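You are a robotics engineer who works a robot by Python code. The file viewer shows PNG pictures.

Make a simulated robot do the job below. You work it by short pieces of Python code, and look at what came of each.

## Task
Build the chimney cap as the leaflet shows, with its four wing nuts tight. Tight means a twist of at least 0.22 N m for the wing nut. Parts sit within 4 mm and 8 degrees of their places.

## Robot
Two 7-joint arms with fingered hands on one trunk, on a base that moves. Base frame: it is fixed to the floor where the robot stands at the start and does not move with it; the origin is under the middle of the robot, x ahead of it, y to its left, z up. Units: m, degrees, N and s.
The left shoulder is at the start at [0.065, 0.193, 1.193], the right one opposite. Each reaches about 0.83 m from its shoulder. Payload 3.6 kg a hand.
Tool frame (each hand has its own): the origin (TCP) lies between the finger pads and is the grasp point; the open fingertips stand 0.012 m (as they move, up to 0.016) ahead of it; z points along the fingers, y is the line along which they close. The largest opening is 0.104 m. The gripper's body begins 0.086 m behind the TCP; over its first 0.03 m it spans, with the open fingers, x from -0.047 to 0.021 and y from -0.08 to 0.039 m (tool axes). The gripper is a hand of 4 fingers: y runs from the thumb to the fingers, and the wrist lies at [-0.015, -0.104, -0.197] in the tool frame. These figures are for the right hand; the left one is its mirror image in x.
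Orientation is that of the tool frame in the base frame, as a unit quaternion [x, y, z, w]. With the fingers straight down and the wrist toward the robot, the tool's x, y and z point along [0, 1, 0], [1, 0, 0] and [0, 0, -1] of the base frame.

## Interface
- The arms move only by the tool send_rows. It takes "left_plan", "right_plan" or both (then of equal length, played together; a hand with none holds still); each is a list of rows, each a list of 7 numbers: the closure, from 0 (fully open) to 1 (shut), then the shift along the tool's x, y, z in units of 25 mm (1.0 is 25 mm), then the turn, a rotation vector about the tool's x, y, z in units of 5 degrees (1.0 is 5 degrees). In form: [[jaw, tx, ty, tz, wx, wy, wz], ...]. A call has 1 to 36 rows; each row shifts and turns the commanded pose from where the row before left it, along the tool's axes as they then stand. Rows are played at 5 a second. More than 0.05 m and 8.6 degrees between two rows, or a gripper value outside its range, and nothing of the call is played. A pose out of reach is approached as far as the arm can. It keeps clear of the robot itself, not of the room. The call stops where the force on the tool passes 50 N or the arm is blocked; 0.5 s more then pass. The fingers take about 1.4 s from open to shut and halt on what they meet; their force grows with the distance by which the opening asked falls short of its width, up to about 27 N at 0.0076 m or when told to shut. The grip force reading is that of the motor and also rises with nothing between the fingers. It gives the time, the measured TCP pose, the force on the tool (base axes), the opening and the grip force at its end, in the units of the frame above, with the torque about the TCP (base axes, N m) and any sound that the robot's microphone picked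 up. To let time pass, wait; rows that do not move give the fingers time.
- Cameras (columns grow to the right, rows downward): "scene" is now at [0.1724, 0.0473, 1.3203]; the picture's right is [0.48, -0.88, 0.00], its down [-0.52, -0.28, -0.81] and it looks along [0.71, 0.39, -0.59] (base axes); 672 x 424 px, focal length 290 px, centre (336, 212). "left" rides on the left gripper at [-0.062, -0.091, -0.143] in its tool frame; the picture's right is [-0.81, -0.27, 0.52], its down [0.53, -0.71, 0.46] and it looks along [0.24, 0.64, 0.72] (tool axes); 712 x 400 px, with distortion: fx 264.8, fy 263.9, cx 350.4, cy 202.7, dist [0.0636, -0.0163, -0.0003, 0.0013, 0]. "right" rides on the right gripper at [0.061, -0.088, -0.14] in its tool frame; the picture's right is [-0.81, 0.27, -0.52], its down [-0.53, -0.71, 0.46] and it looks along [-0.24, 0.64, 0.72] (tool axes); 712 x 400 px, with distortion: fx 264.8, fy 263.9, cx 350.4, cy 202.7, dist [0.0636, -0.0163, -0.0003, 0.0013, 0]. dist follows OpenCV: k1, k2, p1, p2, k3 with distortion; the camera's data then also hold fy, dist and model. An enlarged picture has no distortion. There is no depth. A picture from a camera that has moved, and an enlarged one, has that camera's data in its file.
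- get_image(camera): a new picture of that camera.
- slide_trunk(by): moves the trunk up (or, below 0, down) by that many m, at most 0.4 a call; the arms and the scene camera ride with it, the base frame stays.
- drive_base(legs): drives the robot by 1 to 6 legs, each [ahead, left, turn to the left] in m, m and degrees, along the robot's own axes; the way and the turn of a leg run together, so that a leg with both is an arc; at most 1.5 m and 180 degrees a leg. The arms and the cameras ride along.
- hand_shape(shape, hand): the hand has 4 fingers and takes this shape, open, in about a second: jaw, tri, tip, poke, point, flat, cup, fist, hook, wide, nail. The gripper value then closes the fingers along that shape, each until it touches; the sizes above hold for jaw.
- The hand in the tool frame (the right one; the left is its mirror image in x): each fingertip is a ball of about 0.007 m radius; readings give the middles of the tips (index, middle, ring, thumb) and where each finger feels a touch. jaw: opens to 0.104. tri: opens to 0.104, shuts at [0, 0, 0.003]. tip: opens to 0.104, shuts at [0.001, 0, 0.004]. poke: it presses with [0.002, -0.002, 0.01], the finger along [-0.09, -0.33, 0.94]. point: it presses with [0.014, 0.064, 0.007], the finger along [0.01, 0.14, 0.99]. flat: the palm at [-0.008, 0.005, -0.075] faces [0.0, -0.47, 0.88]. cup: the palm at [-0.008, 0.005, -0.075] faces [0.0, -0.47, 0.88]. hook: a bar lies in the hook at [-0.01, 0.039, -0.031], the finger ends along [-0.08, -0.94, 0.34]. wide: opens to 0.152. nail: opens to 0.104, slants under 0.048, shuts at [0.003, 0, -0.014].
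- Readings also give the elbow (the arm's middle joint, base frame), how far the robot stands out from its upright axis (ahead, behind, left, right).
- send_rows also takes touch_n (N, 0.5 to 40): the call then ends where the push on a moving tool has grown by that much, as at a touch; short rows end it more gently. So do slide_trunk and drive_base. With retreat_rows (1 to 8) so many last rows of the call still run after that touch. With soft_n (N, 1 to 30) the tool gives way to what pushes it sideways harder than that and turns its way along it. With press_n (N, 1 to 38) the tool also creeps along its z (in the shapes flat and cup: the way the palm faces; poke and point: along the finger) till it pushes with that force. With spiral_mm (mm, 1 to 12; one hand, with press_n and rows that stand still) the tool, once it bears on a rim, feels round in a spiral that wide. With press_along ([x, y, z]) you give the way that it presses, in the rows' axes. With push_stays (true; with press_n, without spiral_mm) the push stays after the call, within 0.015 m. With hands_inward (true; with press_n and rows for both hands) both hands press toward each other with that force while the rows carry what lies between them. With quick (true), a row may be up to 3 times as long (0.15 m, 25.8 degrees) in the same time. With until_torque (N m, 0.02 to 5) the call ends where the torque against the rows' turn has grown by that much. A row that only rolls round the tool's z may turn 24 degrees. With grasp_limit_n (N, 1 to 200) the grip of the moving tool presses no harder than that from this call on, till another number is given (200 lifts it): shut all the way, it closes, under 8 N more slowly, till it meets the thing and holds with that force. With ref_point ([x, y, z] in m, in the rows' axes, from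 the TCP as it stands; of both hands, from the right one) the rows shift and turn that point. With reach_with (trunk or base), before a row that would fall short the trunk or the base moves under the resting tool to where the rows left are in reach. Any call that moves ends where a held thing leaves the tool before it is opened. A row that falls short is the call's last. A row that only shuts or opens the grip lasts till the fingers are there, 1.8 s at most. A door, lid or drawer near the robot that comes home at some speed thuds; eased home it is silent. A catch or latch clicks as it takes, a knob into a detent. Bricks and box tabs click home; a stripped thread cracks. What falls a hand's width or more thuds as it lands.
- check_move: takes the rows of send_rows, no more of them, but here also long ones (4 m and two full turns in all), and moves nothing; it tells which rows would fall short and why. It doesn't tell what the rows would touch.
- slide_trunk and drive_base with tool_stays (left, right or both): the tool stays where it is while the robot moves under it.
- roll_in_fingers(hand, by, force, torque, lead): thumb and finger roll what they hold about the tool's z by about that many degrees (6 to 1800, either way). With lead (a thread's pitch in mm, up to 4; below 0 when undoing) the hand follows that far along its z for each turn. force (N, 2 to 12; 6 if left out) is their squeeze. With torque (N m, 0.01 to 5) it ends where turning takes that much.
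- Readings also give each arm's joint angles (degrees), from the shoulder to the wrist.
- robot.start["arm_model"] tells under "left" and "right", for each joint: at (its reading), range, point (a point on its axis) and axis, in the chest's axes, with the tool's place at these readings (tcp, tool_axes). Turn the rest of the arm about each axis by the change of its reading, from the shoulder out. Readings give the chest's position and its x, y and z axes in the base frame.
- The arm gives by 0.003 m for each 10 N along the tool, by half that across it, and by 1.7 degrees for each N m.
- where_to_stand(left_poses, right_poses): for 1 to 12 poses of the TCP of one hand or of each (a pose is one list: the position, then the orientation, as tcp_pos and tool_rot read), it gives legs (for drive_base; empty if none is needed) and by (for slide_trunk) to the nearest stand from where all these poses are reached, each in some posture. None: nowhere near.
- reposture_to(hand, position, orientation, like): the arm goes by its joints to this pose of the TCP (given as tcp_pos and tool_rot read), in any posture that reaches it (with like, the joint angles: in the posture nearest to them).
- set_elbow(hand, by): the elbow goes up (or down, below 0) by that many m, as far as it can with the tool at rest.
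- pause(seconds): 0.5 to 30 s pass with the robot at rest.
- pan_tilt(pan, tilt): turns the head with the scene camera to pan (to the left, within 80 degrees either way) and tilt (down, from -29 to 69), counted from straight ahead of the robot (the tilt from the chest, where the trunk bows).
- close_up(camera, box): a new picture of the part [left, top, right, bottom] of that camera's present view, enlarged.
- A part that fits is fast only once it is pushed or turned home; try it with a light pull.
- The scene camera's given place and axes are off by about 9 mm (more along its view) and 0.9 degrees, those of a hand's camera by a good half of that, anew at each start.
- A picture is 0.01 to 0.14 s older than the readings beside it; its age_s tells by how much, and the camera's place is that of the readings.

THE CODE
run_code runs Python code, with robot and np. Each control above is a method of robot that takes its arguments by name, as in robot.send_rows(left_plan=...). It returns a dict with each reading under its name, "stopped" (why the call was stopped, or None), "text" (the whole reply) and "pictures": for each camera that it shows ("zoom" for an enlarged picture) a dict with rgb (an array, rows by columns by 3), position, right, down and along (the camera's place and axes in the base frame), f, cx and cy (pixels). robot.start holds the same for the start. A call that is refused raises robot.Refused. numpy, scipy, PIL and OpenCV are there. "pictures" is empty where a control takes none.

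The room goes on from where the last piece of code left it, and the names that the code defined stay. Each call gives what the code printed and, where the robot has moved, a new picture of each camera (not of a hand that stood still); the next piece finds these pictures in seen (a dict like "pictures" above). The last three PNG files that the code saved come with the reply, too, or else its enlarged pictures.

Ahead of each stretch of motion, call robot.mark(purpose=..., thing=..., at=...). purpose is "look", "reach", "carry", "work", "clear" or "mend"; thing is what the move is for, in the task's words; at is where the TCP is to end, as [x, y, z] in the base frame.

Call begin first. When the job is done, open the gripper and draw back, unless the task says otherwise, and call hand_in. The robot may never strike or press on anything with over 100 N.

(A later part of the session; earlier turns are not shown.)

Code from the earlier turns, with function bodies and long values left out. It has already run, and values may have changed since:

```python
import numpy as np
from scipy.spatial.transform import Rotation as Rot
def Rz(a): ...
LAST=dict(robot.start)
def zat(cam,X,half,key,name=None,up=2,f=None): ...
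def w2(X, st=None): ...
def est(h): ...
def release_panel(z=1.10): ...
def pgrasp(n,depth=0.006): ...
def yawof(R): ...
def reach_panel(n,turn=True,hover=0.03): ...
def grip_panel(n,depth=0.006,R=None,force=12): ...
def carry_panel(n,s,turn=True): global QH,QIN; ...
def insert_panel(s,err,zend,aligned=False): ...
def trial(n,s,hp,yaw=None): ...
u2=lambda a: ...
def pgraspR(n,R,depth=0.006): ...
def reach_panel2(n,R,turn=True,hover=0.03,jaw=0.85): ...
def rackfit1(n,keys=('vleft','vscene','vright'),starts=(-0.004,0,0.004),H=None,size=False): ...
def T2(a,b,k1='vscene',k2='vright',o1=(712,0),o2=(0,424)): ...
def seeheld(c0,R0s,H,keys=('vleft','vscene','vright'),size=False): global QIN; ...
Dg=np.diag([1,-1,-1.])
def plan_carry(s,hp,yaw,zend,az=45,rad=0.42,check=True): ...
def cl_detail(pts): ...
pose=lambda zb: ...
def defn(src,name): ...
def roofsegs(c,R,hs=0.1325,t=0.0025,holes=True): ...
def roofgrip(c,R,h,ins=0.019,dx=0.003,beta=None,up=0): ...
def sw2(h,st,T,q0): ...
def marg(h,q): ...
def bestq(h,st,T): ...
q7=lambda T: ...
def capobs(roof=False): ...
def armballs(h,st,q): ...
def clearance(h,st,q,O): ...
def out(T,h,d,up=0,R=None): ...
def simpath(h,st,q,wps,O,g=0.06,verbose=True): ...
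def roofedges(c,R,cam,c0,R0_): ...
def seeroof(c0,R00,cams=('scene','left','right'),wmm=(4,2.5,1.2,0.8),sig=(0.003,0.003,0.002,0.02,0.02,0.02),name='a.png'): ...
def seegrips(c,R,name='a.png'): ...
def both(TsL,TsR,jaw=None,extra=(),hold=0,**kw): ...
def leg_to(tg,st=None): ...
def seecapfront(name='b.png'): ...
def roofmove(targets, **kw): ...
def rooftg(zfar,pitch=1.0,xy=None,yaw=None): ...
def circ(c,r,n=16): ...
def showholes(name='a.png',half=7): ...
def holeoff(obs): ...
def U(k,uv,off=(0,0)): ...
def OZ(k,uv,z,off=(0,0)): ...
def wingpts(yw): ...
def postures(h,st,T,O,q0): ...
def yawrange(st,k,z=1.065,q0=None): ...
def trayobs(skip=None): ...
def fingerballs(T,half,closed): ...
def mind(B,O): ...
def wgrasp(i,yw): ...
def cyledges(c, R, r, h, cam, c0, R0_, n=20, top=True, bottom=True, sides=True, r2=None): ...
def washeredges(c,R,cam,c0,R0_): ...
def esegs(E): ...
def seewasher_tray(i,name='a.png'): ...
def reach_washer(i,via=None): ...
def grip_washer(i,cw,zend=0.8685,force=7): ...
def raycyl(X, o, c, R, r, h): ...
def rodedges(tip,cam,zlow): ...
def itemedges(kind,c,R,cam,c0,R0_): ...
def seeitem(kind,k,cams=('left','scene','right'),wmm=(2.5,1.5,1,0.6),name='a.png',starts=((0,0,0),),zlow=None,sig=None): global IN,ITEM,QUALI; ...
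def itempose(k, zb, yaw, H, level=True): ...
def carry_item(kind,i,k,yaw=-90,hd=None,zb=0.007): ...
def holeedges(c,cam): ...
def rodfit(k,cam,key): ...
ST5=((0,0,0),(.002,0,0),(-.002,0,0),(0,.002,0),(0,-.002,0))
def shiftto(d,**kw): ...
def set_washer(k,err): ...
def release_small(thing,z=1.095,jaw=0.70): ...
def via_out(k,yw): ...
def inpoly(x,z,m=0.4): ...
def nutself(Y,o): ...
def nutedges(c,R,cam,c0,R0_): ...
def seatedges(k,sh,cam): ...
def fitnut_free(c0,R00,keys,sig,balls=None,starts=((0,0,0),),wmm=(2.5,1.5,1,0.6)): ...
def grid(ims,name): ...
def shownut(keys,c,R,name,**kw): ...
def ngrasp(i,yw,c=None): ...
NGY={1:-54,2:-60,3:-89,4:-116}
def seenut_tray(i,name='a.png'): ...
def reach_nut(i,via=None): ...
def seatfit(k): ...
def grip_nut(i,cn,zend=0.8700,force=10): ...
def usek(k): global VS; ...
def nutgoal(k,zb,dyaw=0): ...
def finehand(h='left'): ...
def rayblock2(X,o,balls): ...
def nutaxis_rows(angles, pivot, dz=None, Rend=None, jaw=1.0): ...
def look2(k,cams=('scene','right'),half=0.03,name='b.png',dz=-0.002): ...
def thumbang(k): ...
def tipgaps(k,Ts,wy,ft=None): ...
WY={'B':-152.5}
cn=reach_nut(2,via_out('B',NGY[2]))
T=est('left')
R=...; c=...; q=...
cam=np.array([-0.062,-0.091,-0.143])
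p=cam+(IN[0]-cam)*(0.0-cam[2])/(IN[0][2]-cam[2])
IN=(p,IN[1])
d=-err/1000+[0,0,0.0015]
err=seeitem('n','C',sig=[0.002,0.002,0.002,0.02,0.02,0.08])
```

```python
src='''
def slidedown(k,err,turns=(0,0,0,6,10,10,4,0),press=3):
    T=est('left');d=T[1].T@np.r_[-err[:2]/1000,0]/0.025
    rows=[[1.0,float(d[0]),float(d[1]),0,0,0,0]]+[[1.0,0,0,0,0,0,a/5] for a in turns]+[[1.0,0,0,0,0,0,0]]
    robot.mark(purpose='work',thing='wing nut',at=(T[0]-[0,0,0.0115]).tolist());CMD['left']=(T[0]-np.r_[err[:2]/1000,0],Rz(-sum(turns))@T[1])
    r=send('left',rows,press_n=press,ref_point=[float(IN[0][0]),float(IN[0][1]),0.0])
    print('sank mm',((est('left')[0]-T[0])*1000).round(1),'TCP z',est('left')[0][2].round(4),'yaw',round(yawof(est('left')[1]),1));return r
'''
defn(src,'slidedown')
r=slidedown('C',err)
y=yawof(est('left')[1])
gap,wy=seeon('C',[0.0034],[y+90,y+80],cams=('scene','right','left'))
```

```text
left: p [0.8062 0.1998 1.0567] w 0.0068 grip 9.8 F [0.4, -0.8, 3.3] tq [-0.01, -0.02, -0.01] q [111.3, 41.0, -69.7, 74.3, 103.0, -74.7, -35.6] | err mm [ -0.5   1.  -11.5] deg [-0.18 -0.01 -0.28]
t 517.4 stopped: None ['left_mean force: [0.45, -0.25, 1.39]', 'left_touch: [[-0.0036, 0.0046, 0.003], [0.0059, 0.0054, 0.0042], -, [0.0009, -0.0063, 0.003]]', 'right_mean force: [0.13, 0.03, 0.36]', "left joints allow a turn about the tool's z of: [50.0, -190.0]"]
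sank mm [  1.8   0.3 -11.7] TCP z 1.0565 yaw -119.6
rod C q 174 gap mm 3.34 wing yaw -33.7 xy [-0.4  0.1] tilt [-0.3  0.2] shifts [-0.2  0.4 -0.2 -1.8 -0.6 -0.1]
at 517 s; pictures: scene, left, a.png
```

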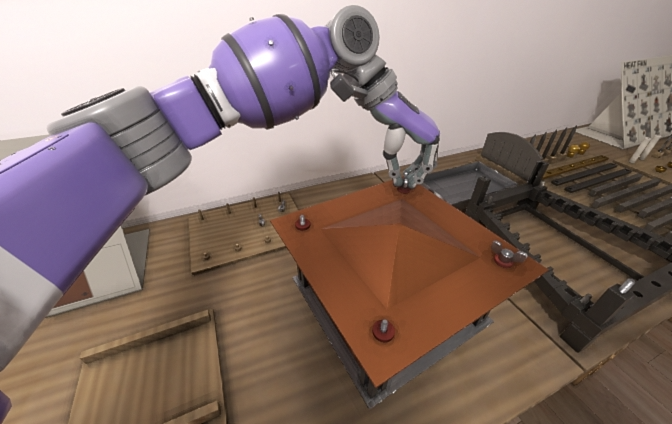

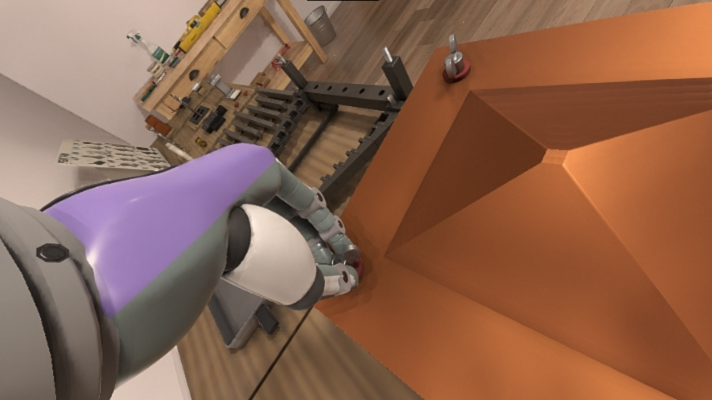

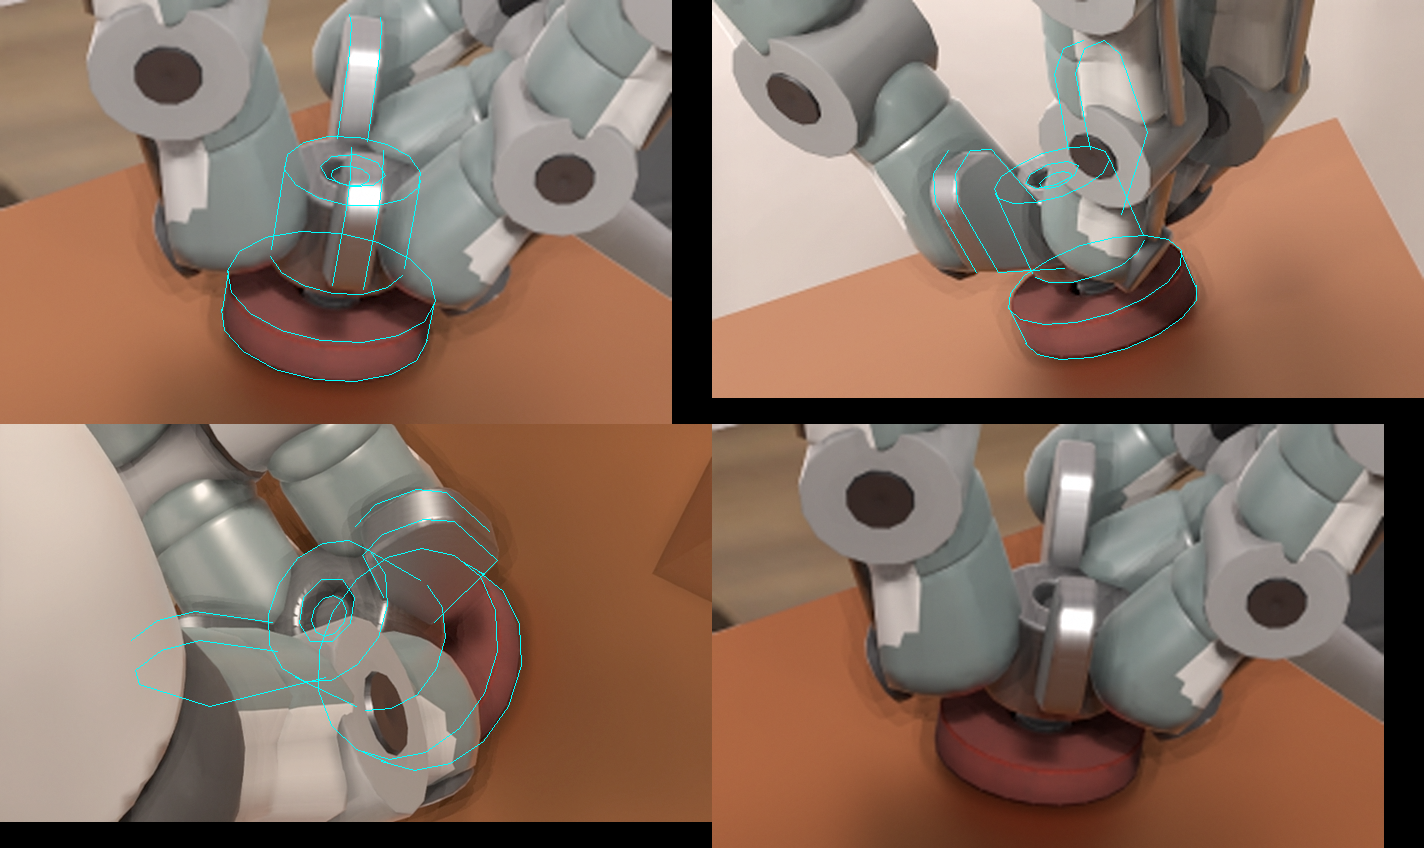

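```python
src='''
def spin(k,gap,wy,yaw_end=None,extra=0.85,touch=5.5,off=(0,0)):
    T=est('left');robot.mark(purpose='work',thing='wing nut',at=(F[k+'tip']+[0,0,0.004]).tolist());CMD['left']=T
    if JAW['left']>0.6: send('left',[[0.55,0,0,0,0,0,0]])
    a0=thumbang(k)[0];first=wy+32-180*np.ceil((wy+32-a0)/180+0.05);a1=first-(gap*1000+extra)*360;a1=max(a1,a0-45*36)
    Ts=stirposes(k,a0,a1,rho=0.0166,z0=1.0568,z1=1.055,step=45,lead=1,Rend=None if yaw_end is None else down(yaw_end),th=np.array([0,-0.0317,0.0028]),off=off)
    rows=torows(est('left'),Ts,0.55);t=robot.check_move(left_plan=rows)['text'];print('thumb at',round(a0),'first touch',round(first),'end',round(a1),len(rows),t[:60])
    if 'short' in t: print(t);return None
    r=rel('left',Ts,jaw=0.55,touch_n=touch);print(thumbang(k),yawof(est('left')[1]),LAST['left_fingertips'][3]);return r
'''
defn(src,'spin')
r=spin('C',gap,wy,yaw_end=-100)
a=thumbang('C')[0]
gap,wy=seeon('C',[-0.0004,0.001],[a-32,a-50,a-15],cams=('scene','right','left'))
```

```text
left: p [0.8079 0.1999 1.0557] w 0.0461 grip 0.0 F [0.3, 0.4, -0.2] tq [-0.04, 0.0, 0.02] q [111.2, 41.0, -69.8, 74.4, 103.0, -74.7, -35.5] | err mm [ 0.6  0.1 -0.8] deg [-0.03 -0.07 -0.17]
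t 519.0 stopped: None ['left_mean force: [0.29, 0.02, 1.0]', 'right_mean force: [0.19, -0.17, 0.04]', "left joints allow a turn about the tool's z of: [50.0, -190.0]"]
thumb at 64 first touch -2 end -1510 35 every row is in reach
left fingertips at the last pose, as n
left: p [0.8174 0.1759 1.0574] w 0.0483 grip 0.1 F [-2.1, 4.3, 0.6] tq [0.07, -0.01, 0.11] q [113.0, 40.0, -73.0, 76.5, 92.7, -68.2, -13.4] | err mm [ 8.6 24.5 -0.4] deg [ 0.15  0.45 -0.91]
t 537.2 stopped: stopped in row 34 (left hand): the force on the tool changed by as much as was asked; the commanded pose now lies on the row's line, as far along as the tool got ['left_touch: [-, -, -, [0.0025, -0.0277, 0.0026]]', "left joints allow a turn about the tool's z of: [50.0, -150.0]", "stopped in row 34 (left hand): the force on the tool changed by as much as was asked; the commanded pose now lies on the row's line, as far along as the tool got"]
(np.float64(33.864615208231974), np.float64(0.019251379247406424), np.float64(1.0548030546737917)) -100.79595086806287 [0.0019, -0.0344, 0.0031]
rod C q 309 gap mm -0.51 wing yaw 6.3 xy [-0.1  0.1] tilt [-0.4 -0.2] shifts [-0.   0.2  0.1 -1.6  0.6 -0.2]
at 537 s; pictures: scene, left, a.png
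```

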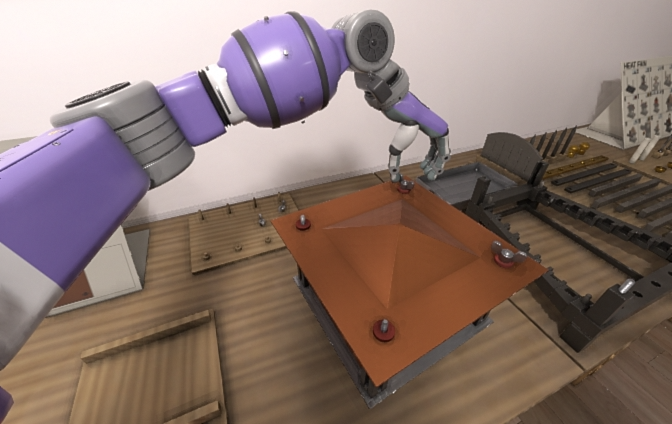

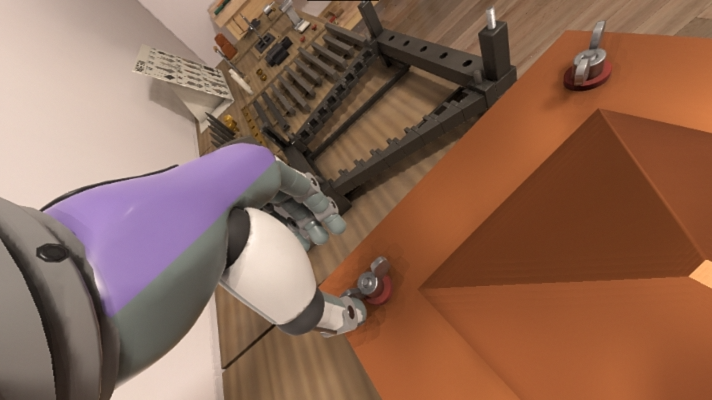

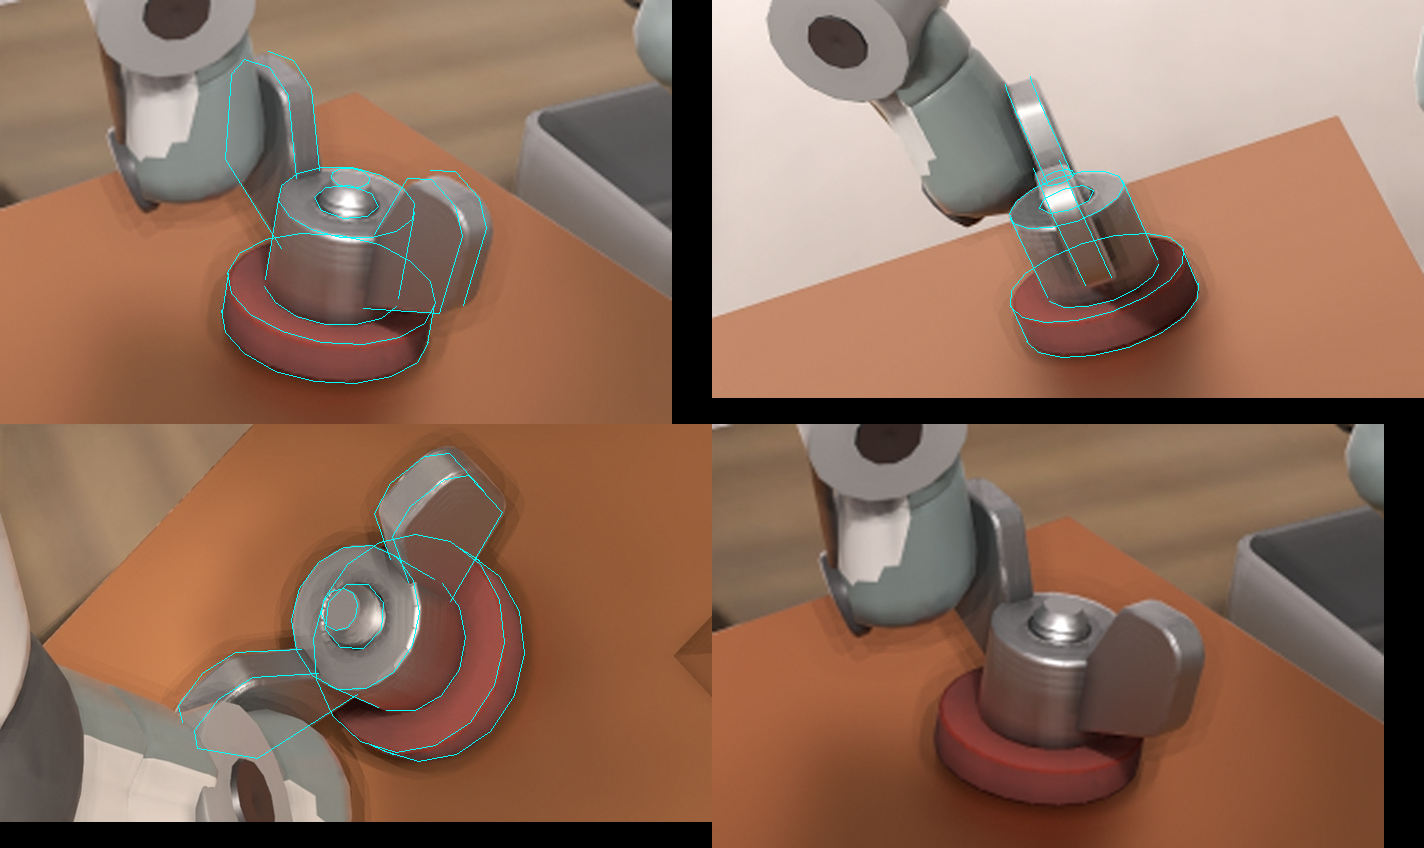

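```python
WY['C']=wy
src='''
def leave(k,wy,z=1.092):
    T=est('left');a=np.radians(thumbang(k)[0]+70);b=0.005*np.array([np.cos(a),np.sin(a),0]);up=np.r_[T[0][:2]+b[:2],z]
    robot.mark(purpose='clear',thing='wing nut',at=up.tolist())
    return rel('left',[(T[0]+b*0.8+[0,0,0.002],T[1]),(T[0]+b+[0,0,0.014],T[1]),(up,T[1])],jaw=0.55)
'''
defn(src,'leave')
r=leave('C',wy)
cn=reach_nut(3,via_out('C',NGY[3]));print(cn)
```

```text
left: p [0.8164 0.1773 1.0923] w 0.0458 grip 0.0 F [-0.1, -0.2, -0.8] tq [0.01, 0.0, 0.02] q [116.2, 39.5, -71.3, 75.5, 93.7, -72.1, -13.1] | err mm [ 1.4 -3.1  0.3] deg [-0.29  0.04 -0.11]
t 538.4 stopped: None ["left joints allow a turn about the tool's z of: [50.0, -150.0]"]
emu margin 41 clear 0.055
left: p [1.0312 0.4214 0.8956] w 0.0321 grip 0.0 F [-0.3, 0.0, 1.2] tq [0.0, 0.0, -0.03] q [90.2, 65.9, -68.9, 58.4, 112.9, -58.3, -56.4] | err mm [ 0.5  0.1 -1.2] deg [ 0.   -0.11 -0.31]
t 542.1 stopped: None ["left joints allow a turn about the tool's z of: [20.0, -170.0]"]
nut 3 q 83 off mm [-0.4  0.3  0. ] yaw off 0.7
(array([1.0313, 0.4221, 0.8697]), np.float64(1.268632254090576))
at 542 s; pictures: scene, left, a.png
```

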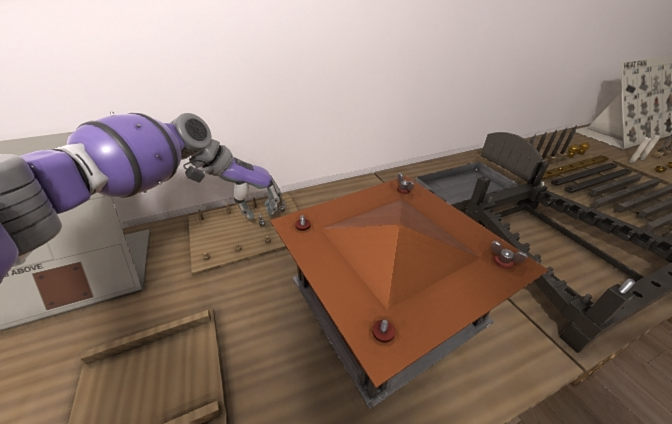

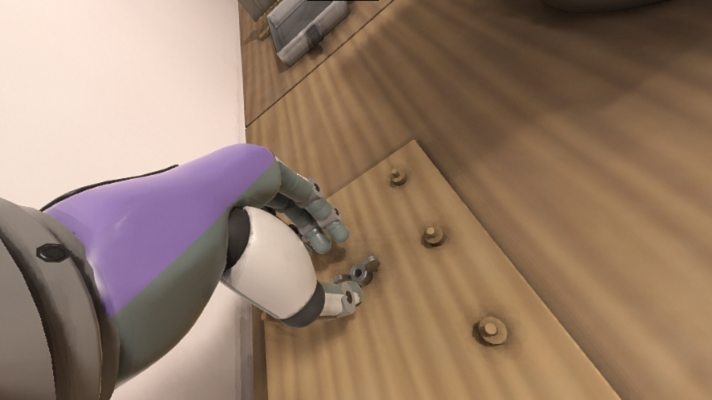

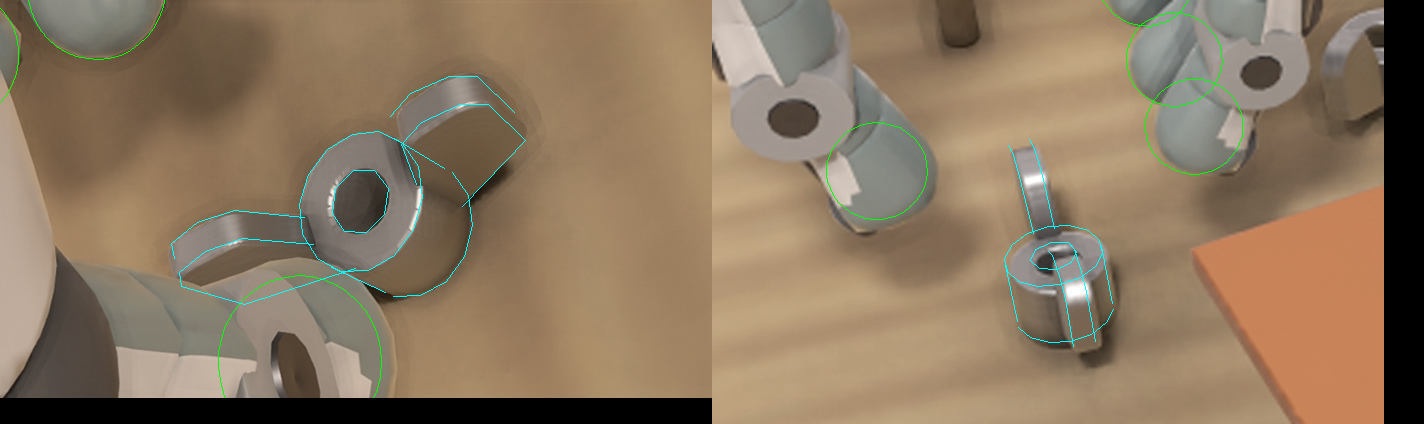

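```python
src='''
def inhand_tray(yawoff=0):
    global IN
    T=est('left');zat('left',T[0],48,'vleft');zat('scene',T[0],20,'vscene')
    q,x,(c,R)=fitnut_free(w2(T[0]+T[1]@[0.0015,0,0.0003]),Rz(yawoff)@T[1]@Dg,['vleft'],[0.003,0.003,0.001,0.02,0.02,0.1],finehand(),starts=((0,0,0),),wmm=(2.5,1.5,1,0.6))
    p=T[1].T@(c-w2(T[0]));cam=np.array([-0.062,-0.091,-0.143]);p=cam+(p-cam)*(0.0005-cam[2])/(p[2]-cam[2]);IN=(p,T[1].T@R)
    print('q',round(q),(IN[0]*1000).round(1),np.degrees(Rot.from_matrix(IN[1]@Dg).as_rotvec()).round(1));shownut(['vleft','vscene'],c,R,'a.png')
'''
defn(src,'inhand_tray')
r=grip_nut(3,cn);print(LAST['left_fingertips']);inhand_tray()
```

```text
left: p [1.0292 0.4223 0.8723] w 0.0321 grip 0.2 F [-0.7, -0.5, -1.5] tq [0.0, -0.01, 0.0] q [86.9, 64.8, -68.1, 56.7, 114.3, -56.0, -58.8] | err mm [-1.   0.6  2.3] deg [-0.23 -0.   -0.08]
t 543.7 stopped: None ["left joints allow a turn about the tool's z of: [20.0, -170.0]"]
left: p [1.0292 0.4225 0.8724] w 0.006 grip 7.2 F [-0.8, 0.3, -0.1] tq [-0.01, -0.01, 0.01] q [86.9, 64.8, -68.1, 56.7, 114.3, -56.0, -58.8] | err mm [-1.   0.8  2.4] deg [-0.23 -0.   -0.08]
t 545.6 stopped: None ['left_mean force: [0.09, 0.15, 0.11]', 'left_touch: [[-0.0028, 0.0029, 0.0042], [0.0086, 0.005, 0.0039], [0.0218, 0.0019, -0.0011], [0.0013, -0.0073, 0.0035]]', 'right_mean force: [-0.12, 0.04, -0.11]', "left joints allow a turn about the tool's z of: [20.0, -170.0]"]
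[[-0.0071, 0.0069, 0.0036], [0.0111, 0.0089, 0.0035], [0.028, 0.0036, 0.0006], [0.0006, -0.0134, 0.0033]]
q 31 [ 1.4 -1.2  0.5] [8.7 0.  1.9]
at 546 s; pictures: scene, left, a.png
```

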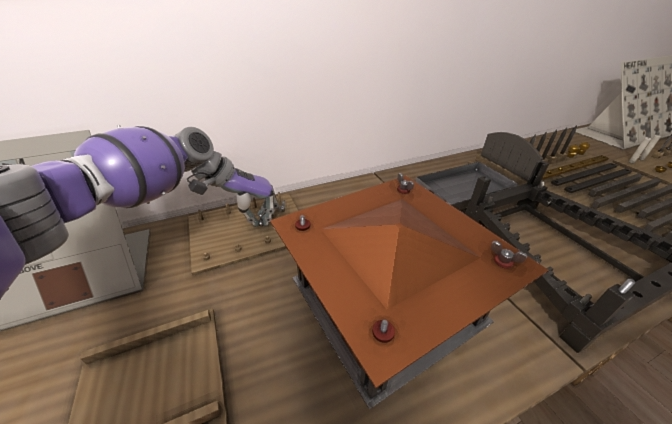

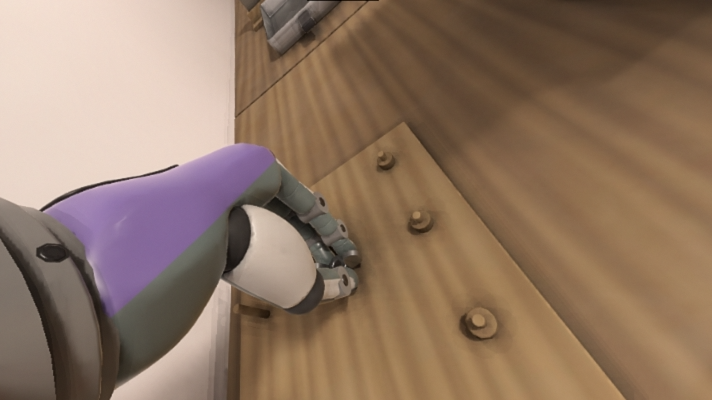

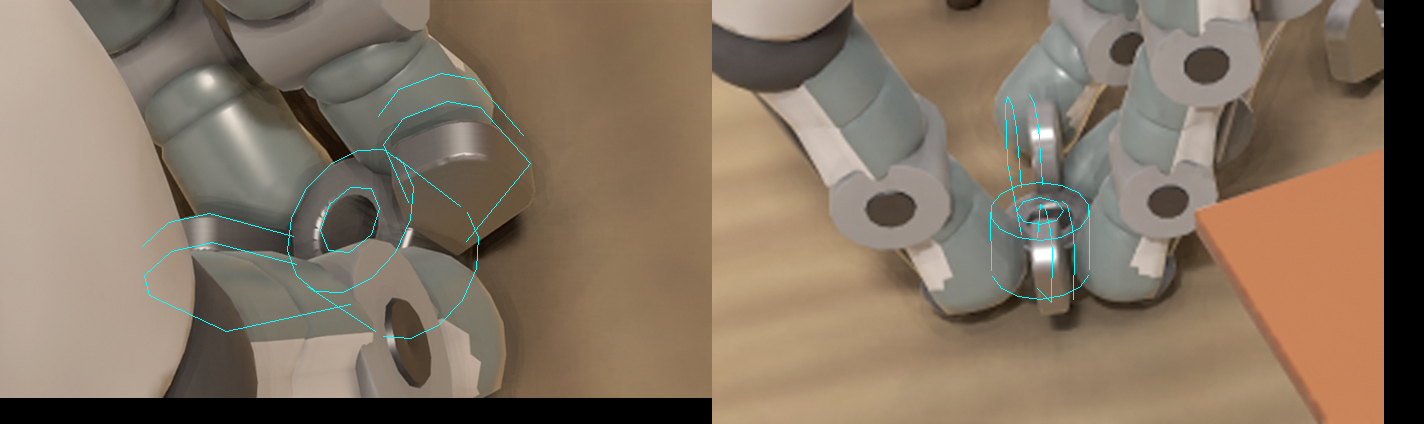

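```python
T=est('left');print(T[0])
best=None
for yo in (0,6,12):
    q,x,(c,R)=fitnut_free(w2(T[0]+T[1]@[0.0025,-0.002,0.0015]),Rz(yo)@T[1]@Dg,['vleft','vscene'],[0.002,0.002,0.001,0.04,0.04,0.1],finehand(),starts=((0,0,0),),wmm=(2,1.5,1,0.6))
    print(yo,round(q),(T[1].T@(c-w2(T[0]))*1000).round(1),np.degrees(Rot.from_matrix(T[1].T@R@Dg).as_rotvec()).round(1))
    if best is None or q>best[0]: best=(q,c,R)
q,c,R=best;shownut(['vleft','vscene'],c,R,'a.png')
```

```text
    def mask(X,p,o): return (balls is not None and rayblock2(X,o,balls)) or nutself(cur_[1].T@(X-cur_[0]),cur_[1].T@(o-cur_[0]))
    for s0 in starts:
        x=np.zeros(6);x[:len(s0)]=s0
        for ws in (wmm[:2],wmm[2:]):
            cur_[:]=pf(x);x=edgefit(model,x,keys,np.array(sig),ws,mask,False,xprior=np.zeros(6),step=0.0015)
        if best is None or QUAL>best[0]: best=(QUAL,x)
    return best[0],best[1],pf(best[1])

[1.0306 0.4232 0.8719]
0 47 [ 2.4 -2.7  1.2] [8.2 0.9 4.1]
6 43 [ 3.2 -0.3  3.4] [-2.5 -3.4 -2.7]
12 55 [ 1.  -2.8 -1.1] [ 2.1  0.1 -8.3]
at 546 s; pictures: a.png
```

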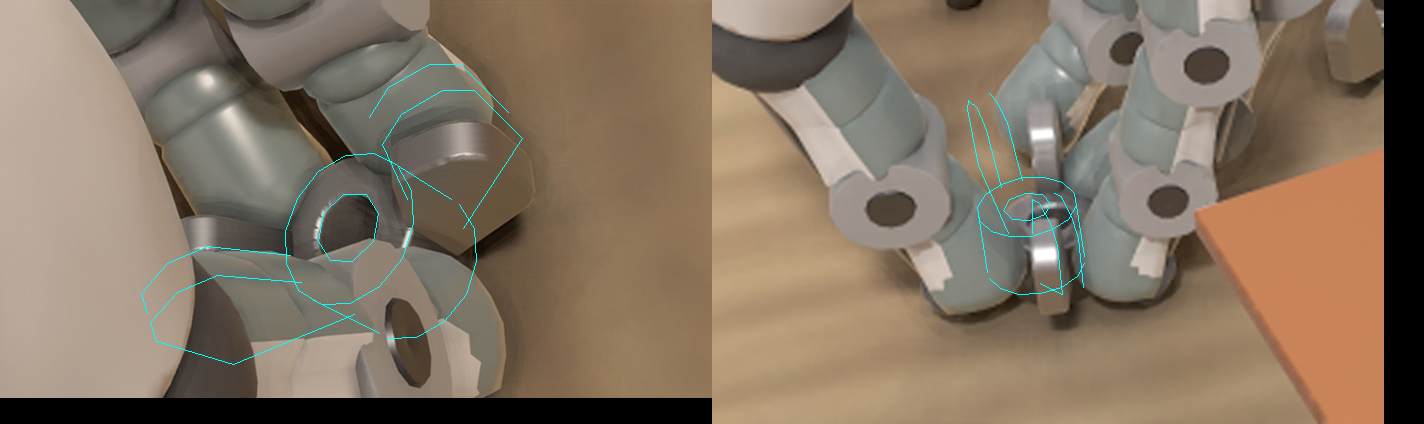

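```python
best=None
for yo in (-6,-12,-18):
    q,x,(c,R)=fitnut_free(w2(T[0]+T[1]@[0.0025,-0.001,0.002]),Rz(yo)@T[1]@Dg,['vleft'],[0.002,0.002,0.0003,0.01,0.01,0.1],finehand(),starts=((0,0,0),),wmm=(2,1.5,1,0.6))
    print(yo,round(q),(T[1].T@(c-w2(T[0]))*1000).round(1),np.degrees(Rot.from_matrix(T[1].T@R@Dg).as_rotvec()).round(1))
    if best is None or q>best[0]: best=(q,c,R)
q,c,R=best;shownut(['vleft','vscene'],c,R,'a.png');IN=(T[1].T@(c-w2(T[0])),T[1].T@R)
```

```text
-6 49 [ 2.4 -1.   1.9] [ 0.6  1.  11.4]
-12 49 [ 2.4 -1.   1.9] [ 0.5  1.  11.4]
-18 32 [ 2.7 -0.9  2. ] [-1.  -7.  17.2]
at 546 s; pictures: a.png
```

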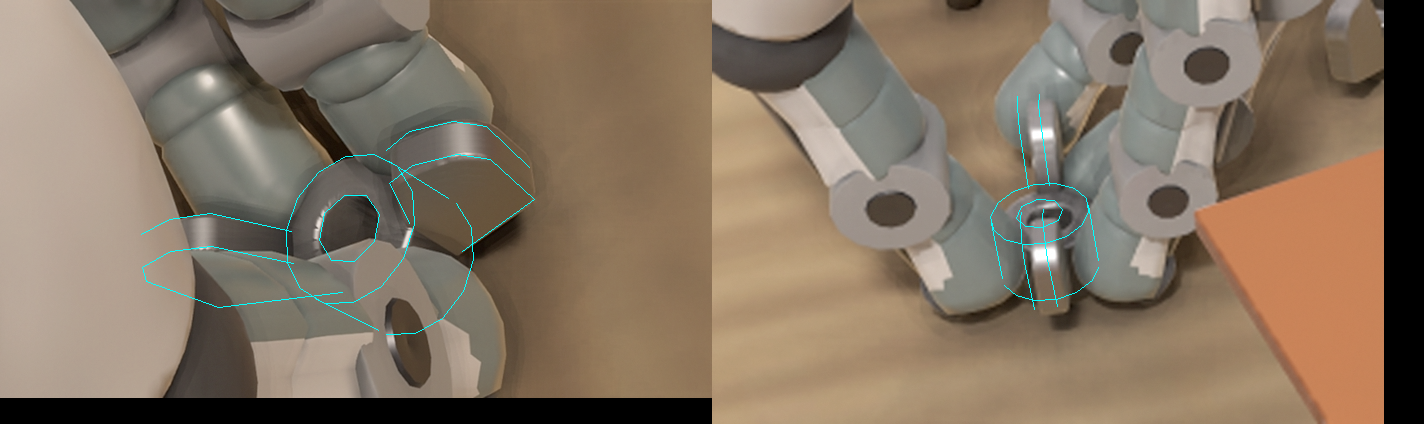

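```python
r=carry_item('n',3,'D',-108,zb=0.005)
usek('D');IN0=IN
err=seeitem('n','D',starts=ST5,sig=[0.003,0.003,0.002,0.02,0.02,0.08])
```

```text
emu margin 27 clear 0.06
left: p [0.7824 0.3851 1.0719] w 0.0053 grip 10.1 F [0.6, -0.2, 0.1] tq [0.0, -0.03, -0.06] q [103.0, 78.0, -61.7, 116.9, 105.7, -69.6, -16.9] | err mm [ 0.7 -1.4 -0.5] deg [-0.19  0.26  0.17]
t 549.2 stopped: None ['left_touch: [[-0.0035, 0.0032, 0.0039], [0.0075, 0.0048, 0.0025], [0.0222, 0.0028, 0.0003], [0.0006, -0.0071, 0.0028]]', "left joints allow a turn about the tool's z of: [160.0, -180.0]"]
q 227 bottom centre minus tip mm [ 1.2 -1.5  5.3] tilt [-4.8  0. ] view shifts [-0.7  0.1  0.1  0.1  0.5 -0.7] in hand [ 2.  -0.9  0.5] [ 2.1  4.6 10.1]
at 549 s; pictures: scene, left, a.png
```

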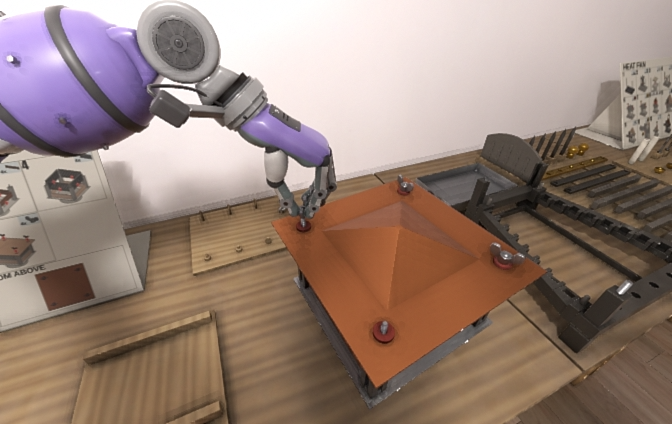

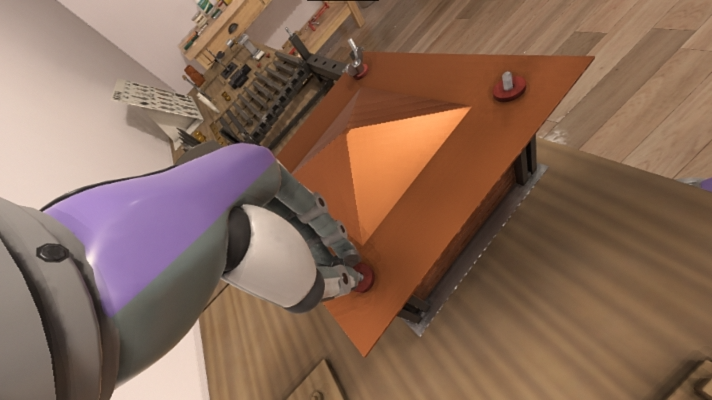

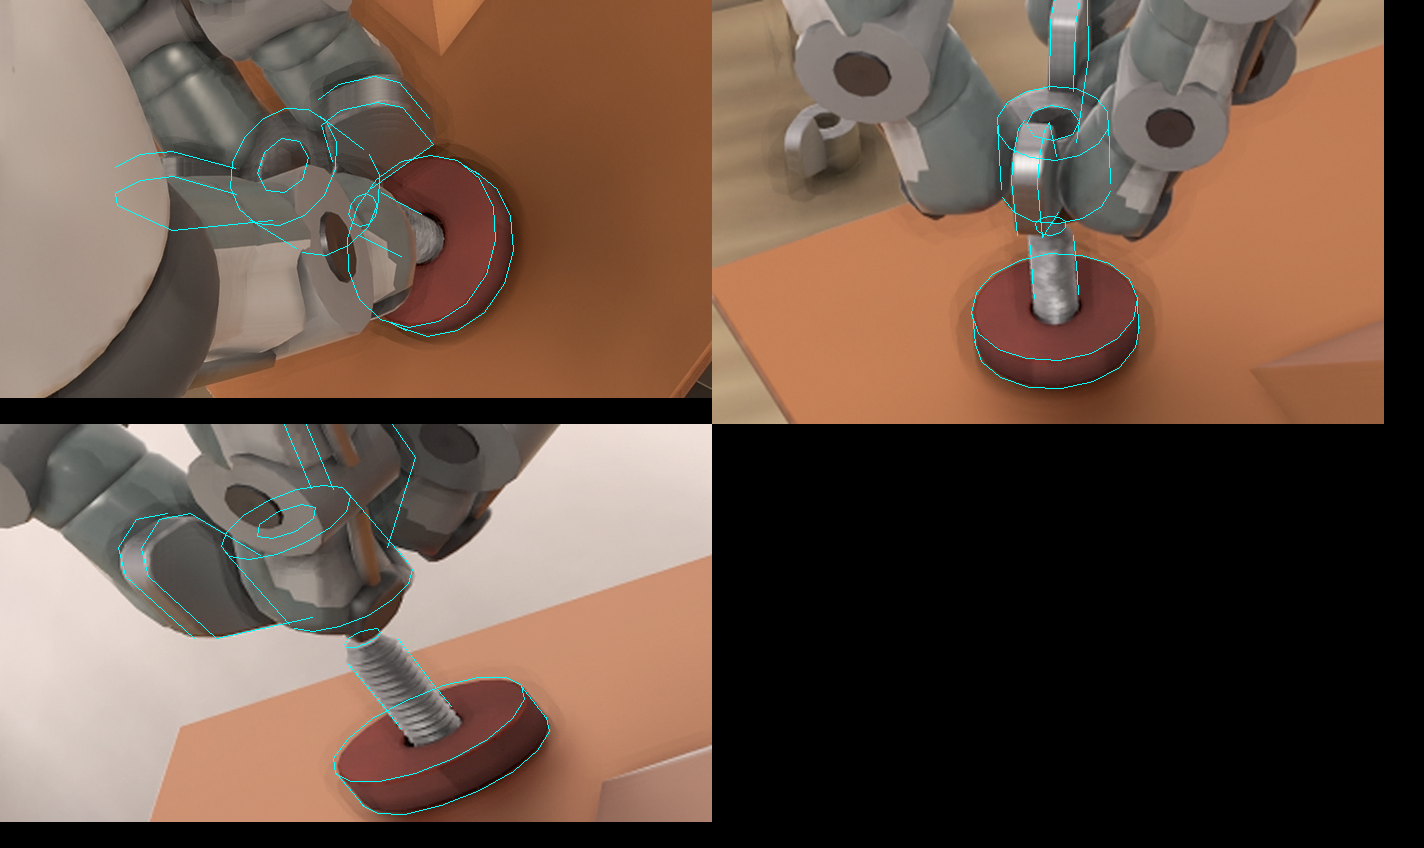

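```python
d=-np.array([0.9,-1.5,5.3])/1000+[0,0,0.0013]
r=shiftto([d*[0.7,0.7,0.5],d])
err=seeitem('n','D',sig=[0.002,0.002,0.002,0.02,0.02,0.08])
```

```text
left: p [0.781  0.3864 1.0677] w 0.0053 grip 10.1 F [-0.1, -0.7, -0.4] tq [-0.01, -0.02, -0.02] q [102.4, 78.4, -61.9, 117.3, 105.4, -68.9, -17.1] | err mm [-0.8 -0.2  0.4] deg [ 0.06 -0.02  0.04]
t 550.0 stopped: None ['left_touch: [[-0.0032, 0.0025, 0.0048], [0.0075, 0.0058, 0.003], [0.0217, 0.0019, -0.0004], [0.001, -0.0062, 0.003]]', "left joints allow a turn about the tool's z of: [160.0, -170.0]"]
q 193 bottom centre minus tip mm [ 0.5 -0.6  1. ] tilt [-4.7  0.3] view shifts [-1.   0.3  0.   0.2  0.5 -0.6] in hand [ 2.  -0.5  1.2] [1.9 4.6 9.9]
at 550 s; pictures: scene, left, a.png
```

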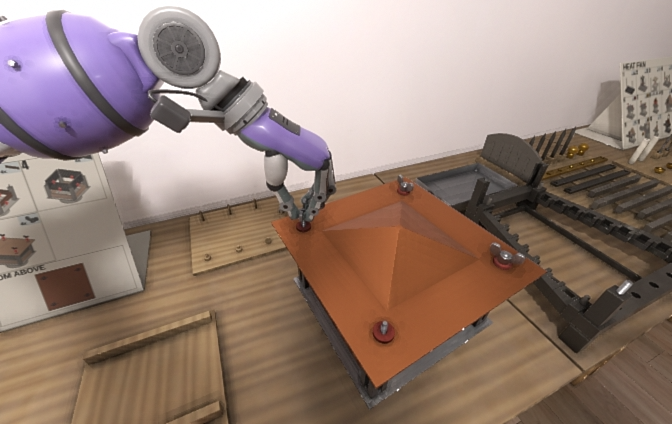

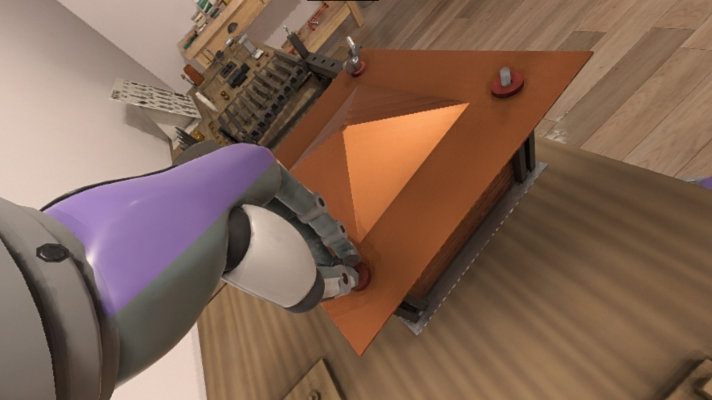

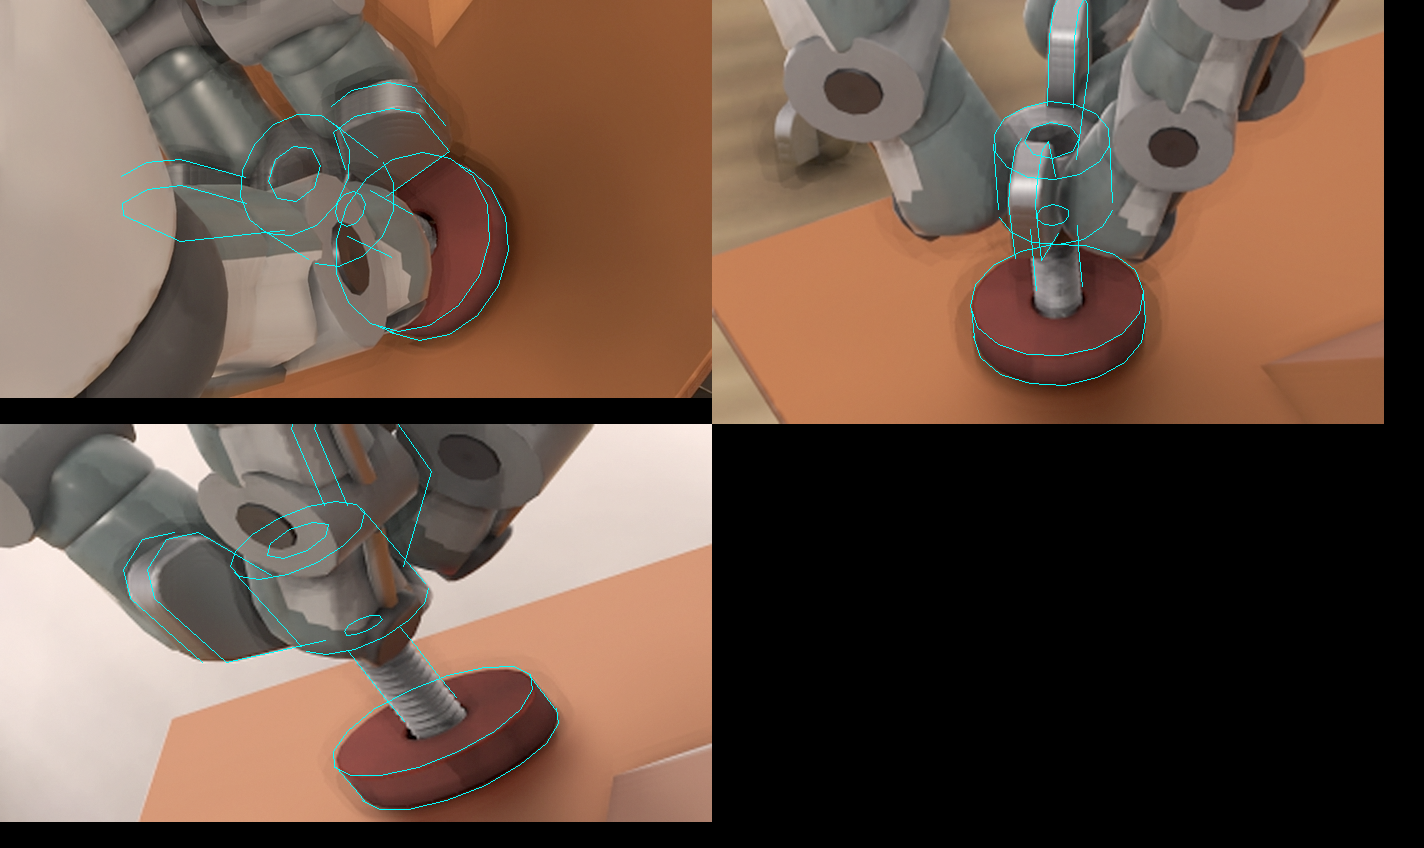

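```python
print(robot.check_move(left_plan=[[1.0,0,0,0.45,0,0,0]]+[[1.0,0,0,0,0,0,a/5] for a in (6,12,14,14,14,14,8)])['text'][:200])
r=slidedown('D',err*[0.7,1,1],turns=(0,0,0,0,6,12,14,14,14,14,8,0))
y=yawof(est('left')[1])
gap,wy=seeon('D',[0.0033],[y+90,y+80],cams=('scene','right'))
```

```text
every row is in reach
left fingertips at the last pose, as now bent (base frame): [[0.776, 0.394, 1.053], [0.772, 0.377, 1.054], [0.775, 0.36, 1.057], [0.793, 0.384, 1.054]]
left: p [0.7843 0.39   1.0564] w 0.0048 grip 9.8 F [2.4, 2.6, 4.1] tq [0.01, 0.03, 0.06] q [102.2, 52.6, -59.3, 87.0, 120.5, -115.3, -91.2] | err mm [  2.6   3.  -11.3] deg [-0.25  0.33 -0.03]
t 553.2 stopped: None ['left_mean force: [1.97, 2.45, 2.88]', 'left_touch: [[-0.0057, 0.0031, 0.0026], [0.0072, 0.0031, 0.0031], [0.0228, -0.0021, 0.0005], [0.0, -0.0079, 0.0034]]', 'right_mean force: [0.18, 0.04, 0.0]', "left joints allow a turn about the tool's z of: [80.0, -250.0]"]
sank mm [  1.9   3.6 -10.2] TCP z 1.0575 yaw 169.8
rod D q 49 gap mm 3.68 wing yaw 254.9 xy [-0.  0.] tilt [ 0.1 -0. ] shifts [-0.1  0.3  0.4 -0.7]
at 553 s; pictures: scene, left, a.png
```

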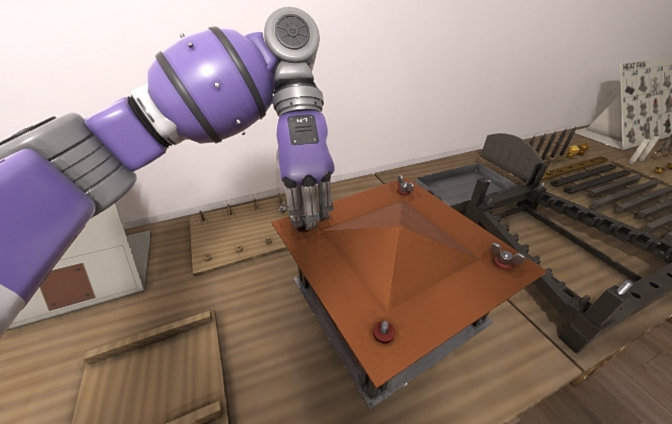

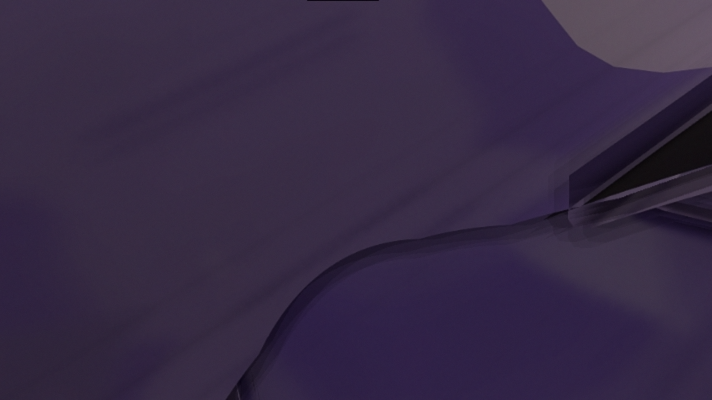

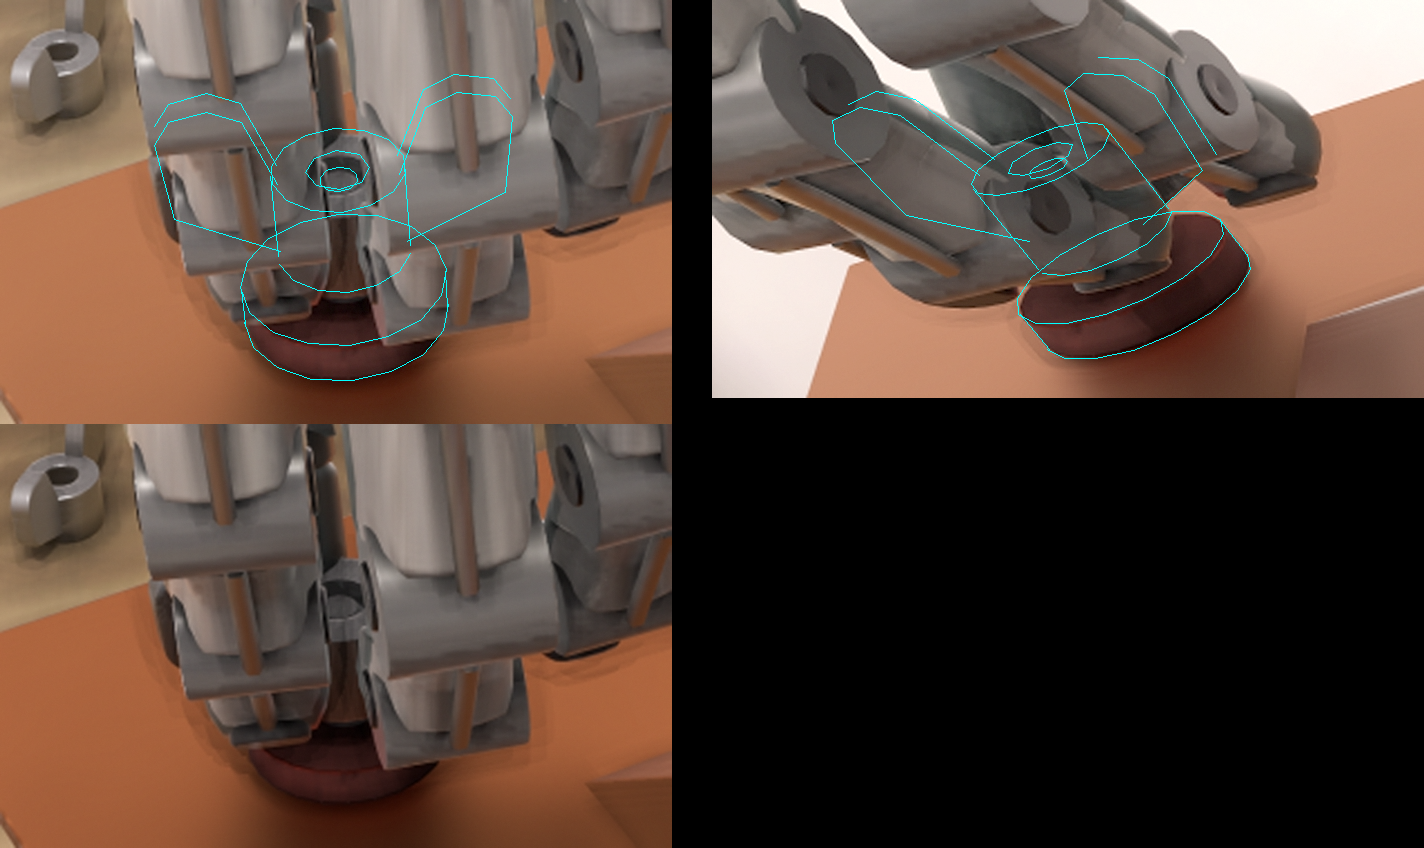

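```python
r=spin('D',0.0033,75,off=(0,0.0012))
a=thumbang('D')[0]
gap,wy=seeon('D',[-0.0004,0.001],[a-32,a-50,a-15],cams=('scene','right'))
```

```text
left: p [0.7845 0.3903 1.0567] w 0.0458 grip 0.0 F [0.2, 0.5, -0.3] tq [0.0, 0.02, 0.04] q [102.3, 52.7, -59.3, 87.1, 120.5, -115.4, -91.2] | err mm [ 0.5  0.3 -0.8] deg [-0.02  0.03  0.01]
t 555.8 stopped: None ['left_mean force: [0.1, 0.1, 0.38]', 'right_mean force: [0.06, -0.03, 0.02]', "left joints allow a turn about the tool's z of: [80.0, -250.0]"]
thumb at -2 first touch -73 end -1567 35 every row is in reach
left fingertips at the last pose, as n
left: p [0.7683 0.3963 1.0554] w 0.0486 grip 0.1 F [0.7, 3.4, 0.4] tq [-0.01, -0.03, 0.08] q [104.7, 55.3, -64.8, 91.8, 123.3, -110.8, -89.9] | err mm [24.9 15.9 -2.7] deg [ 0.19 -0.24  0.36]
t 573.2 stopped: stopped in row 33 (left hand): the force on the tool changed by as much as was asked; the commanded pose now lies on the row's line, as far along as the tool got ['left_touch: [-, -, -, [0.0073, -0.0338, 0.0013]]', "left joints allow a turn about the tool's z of: [90.0, -260.0]", "stopped in row 33 (left hand): the force on the tool changed by as much as was asked; the commanded pose now lies on the row's line, as far along as the tool got"]
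(np.float64(8.375223728525457), np.float64(0.018052762885104687), np.float64(1.0521152709784871)) 170.22803900496643 [0.0007, -0.0343, 0.0025]
rod D q 90 gap mm 0.17 wing yaw -17.9 xy [ 0. -0.] tilt [ 1.2 -1.7] shifts [-0.   0.   0.3 -0.9]
at 573 s; pictures: scene, left, a.png
```

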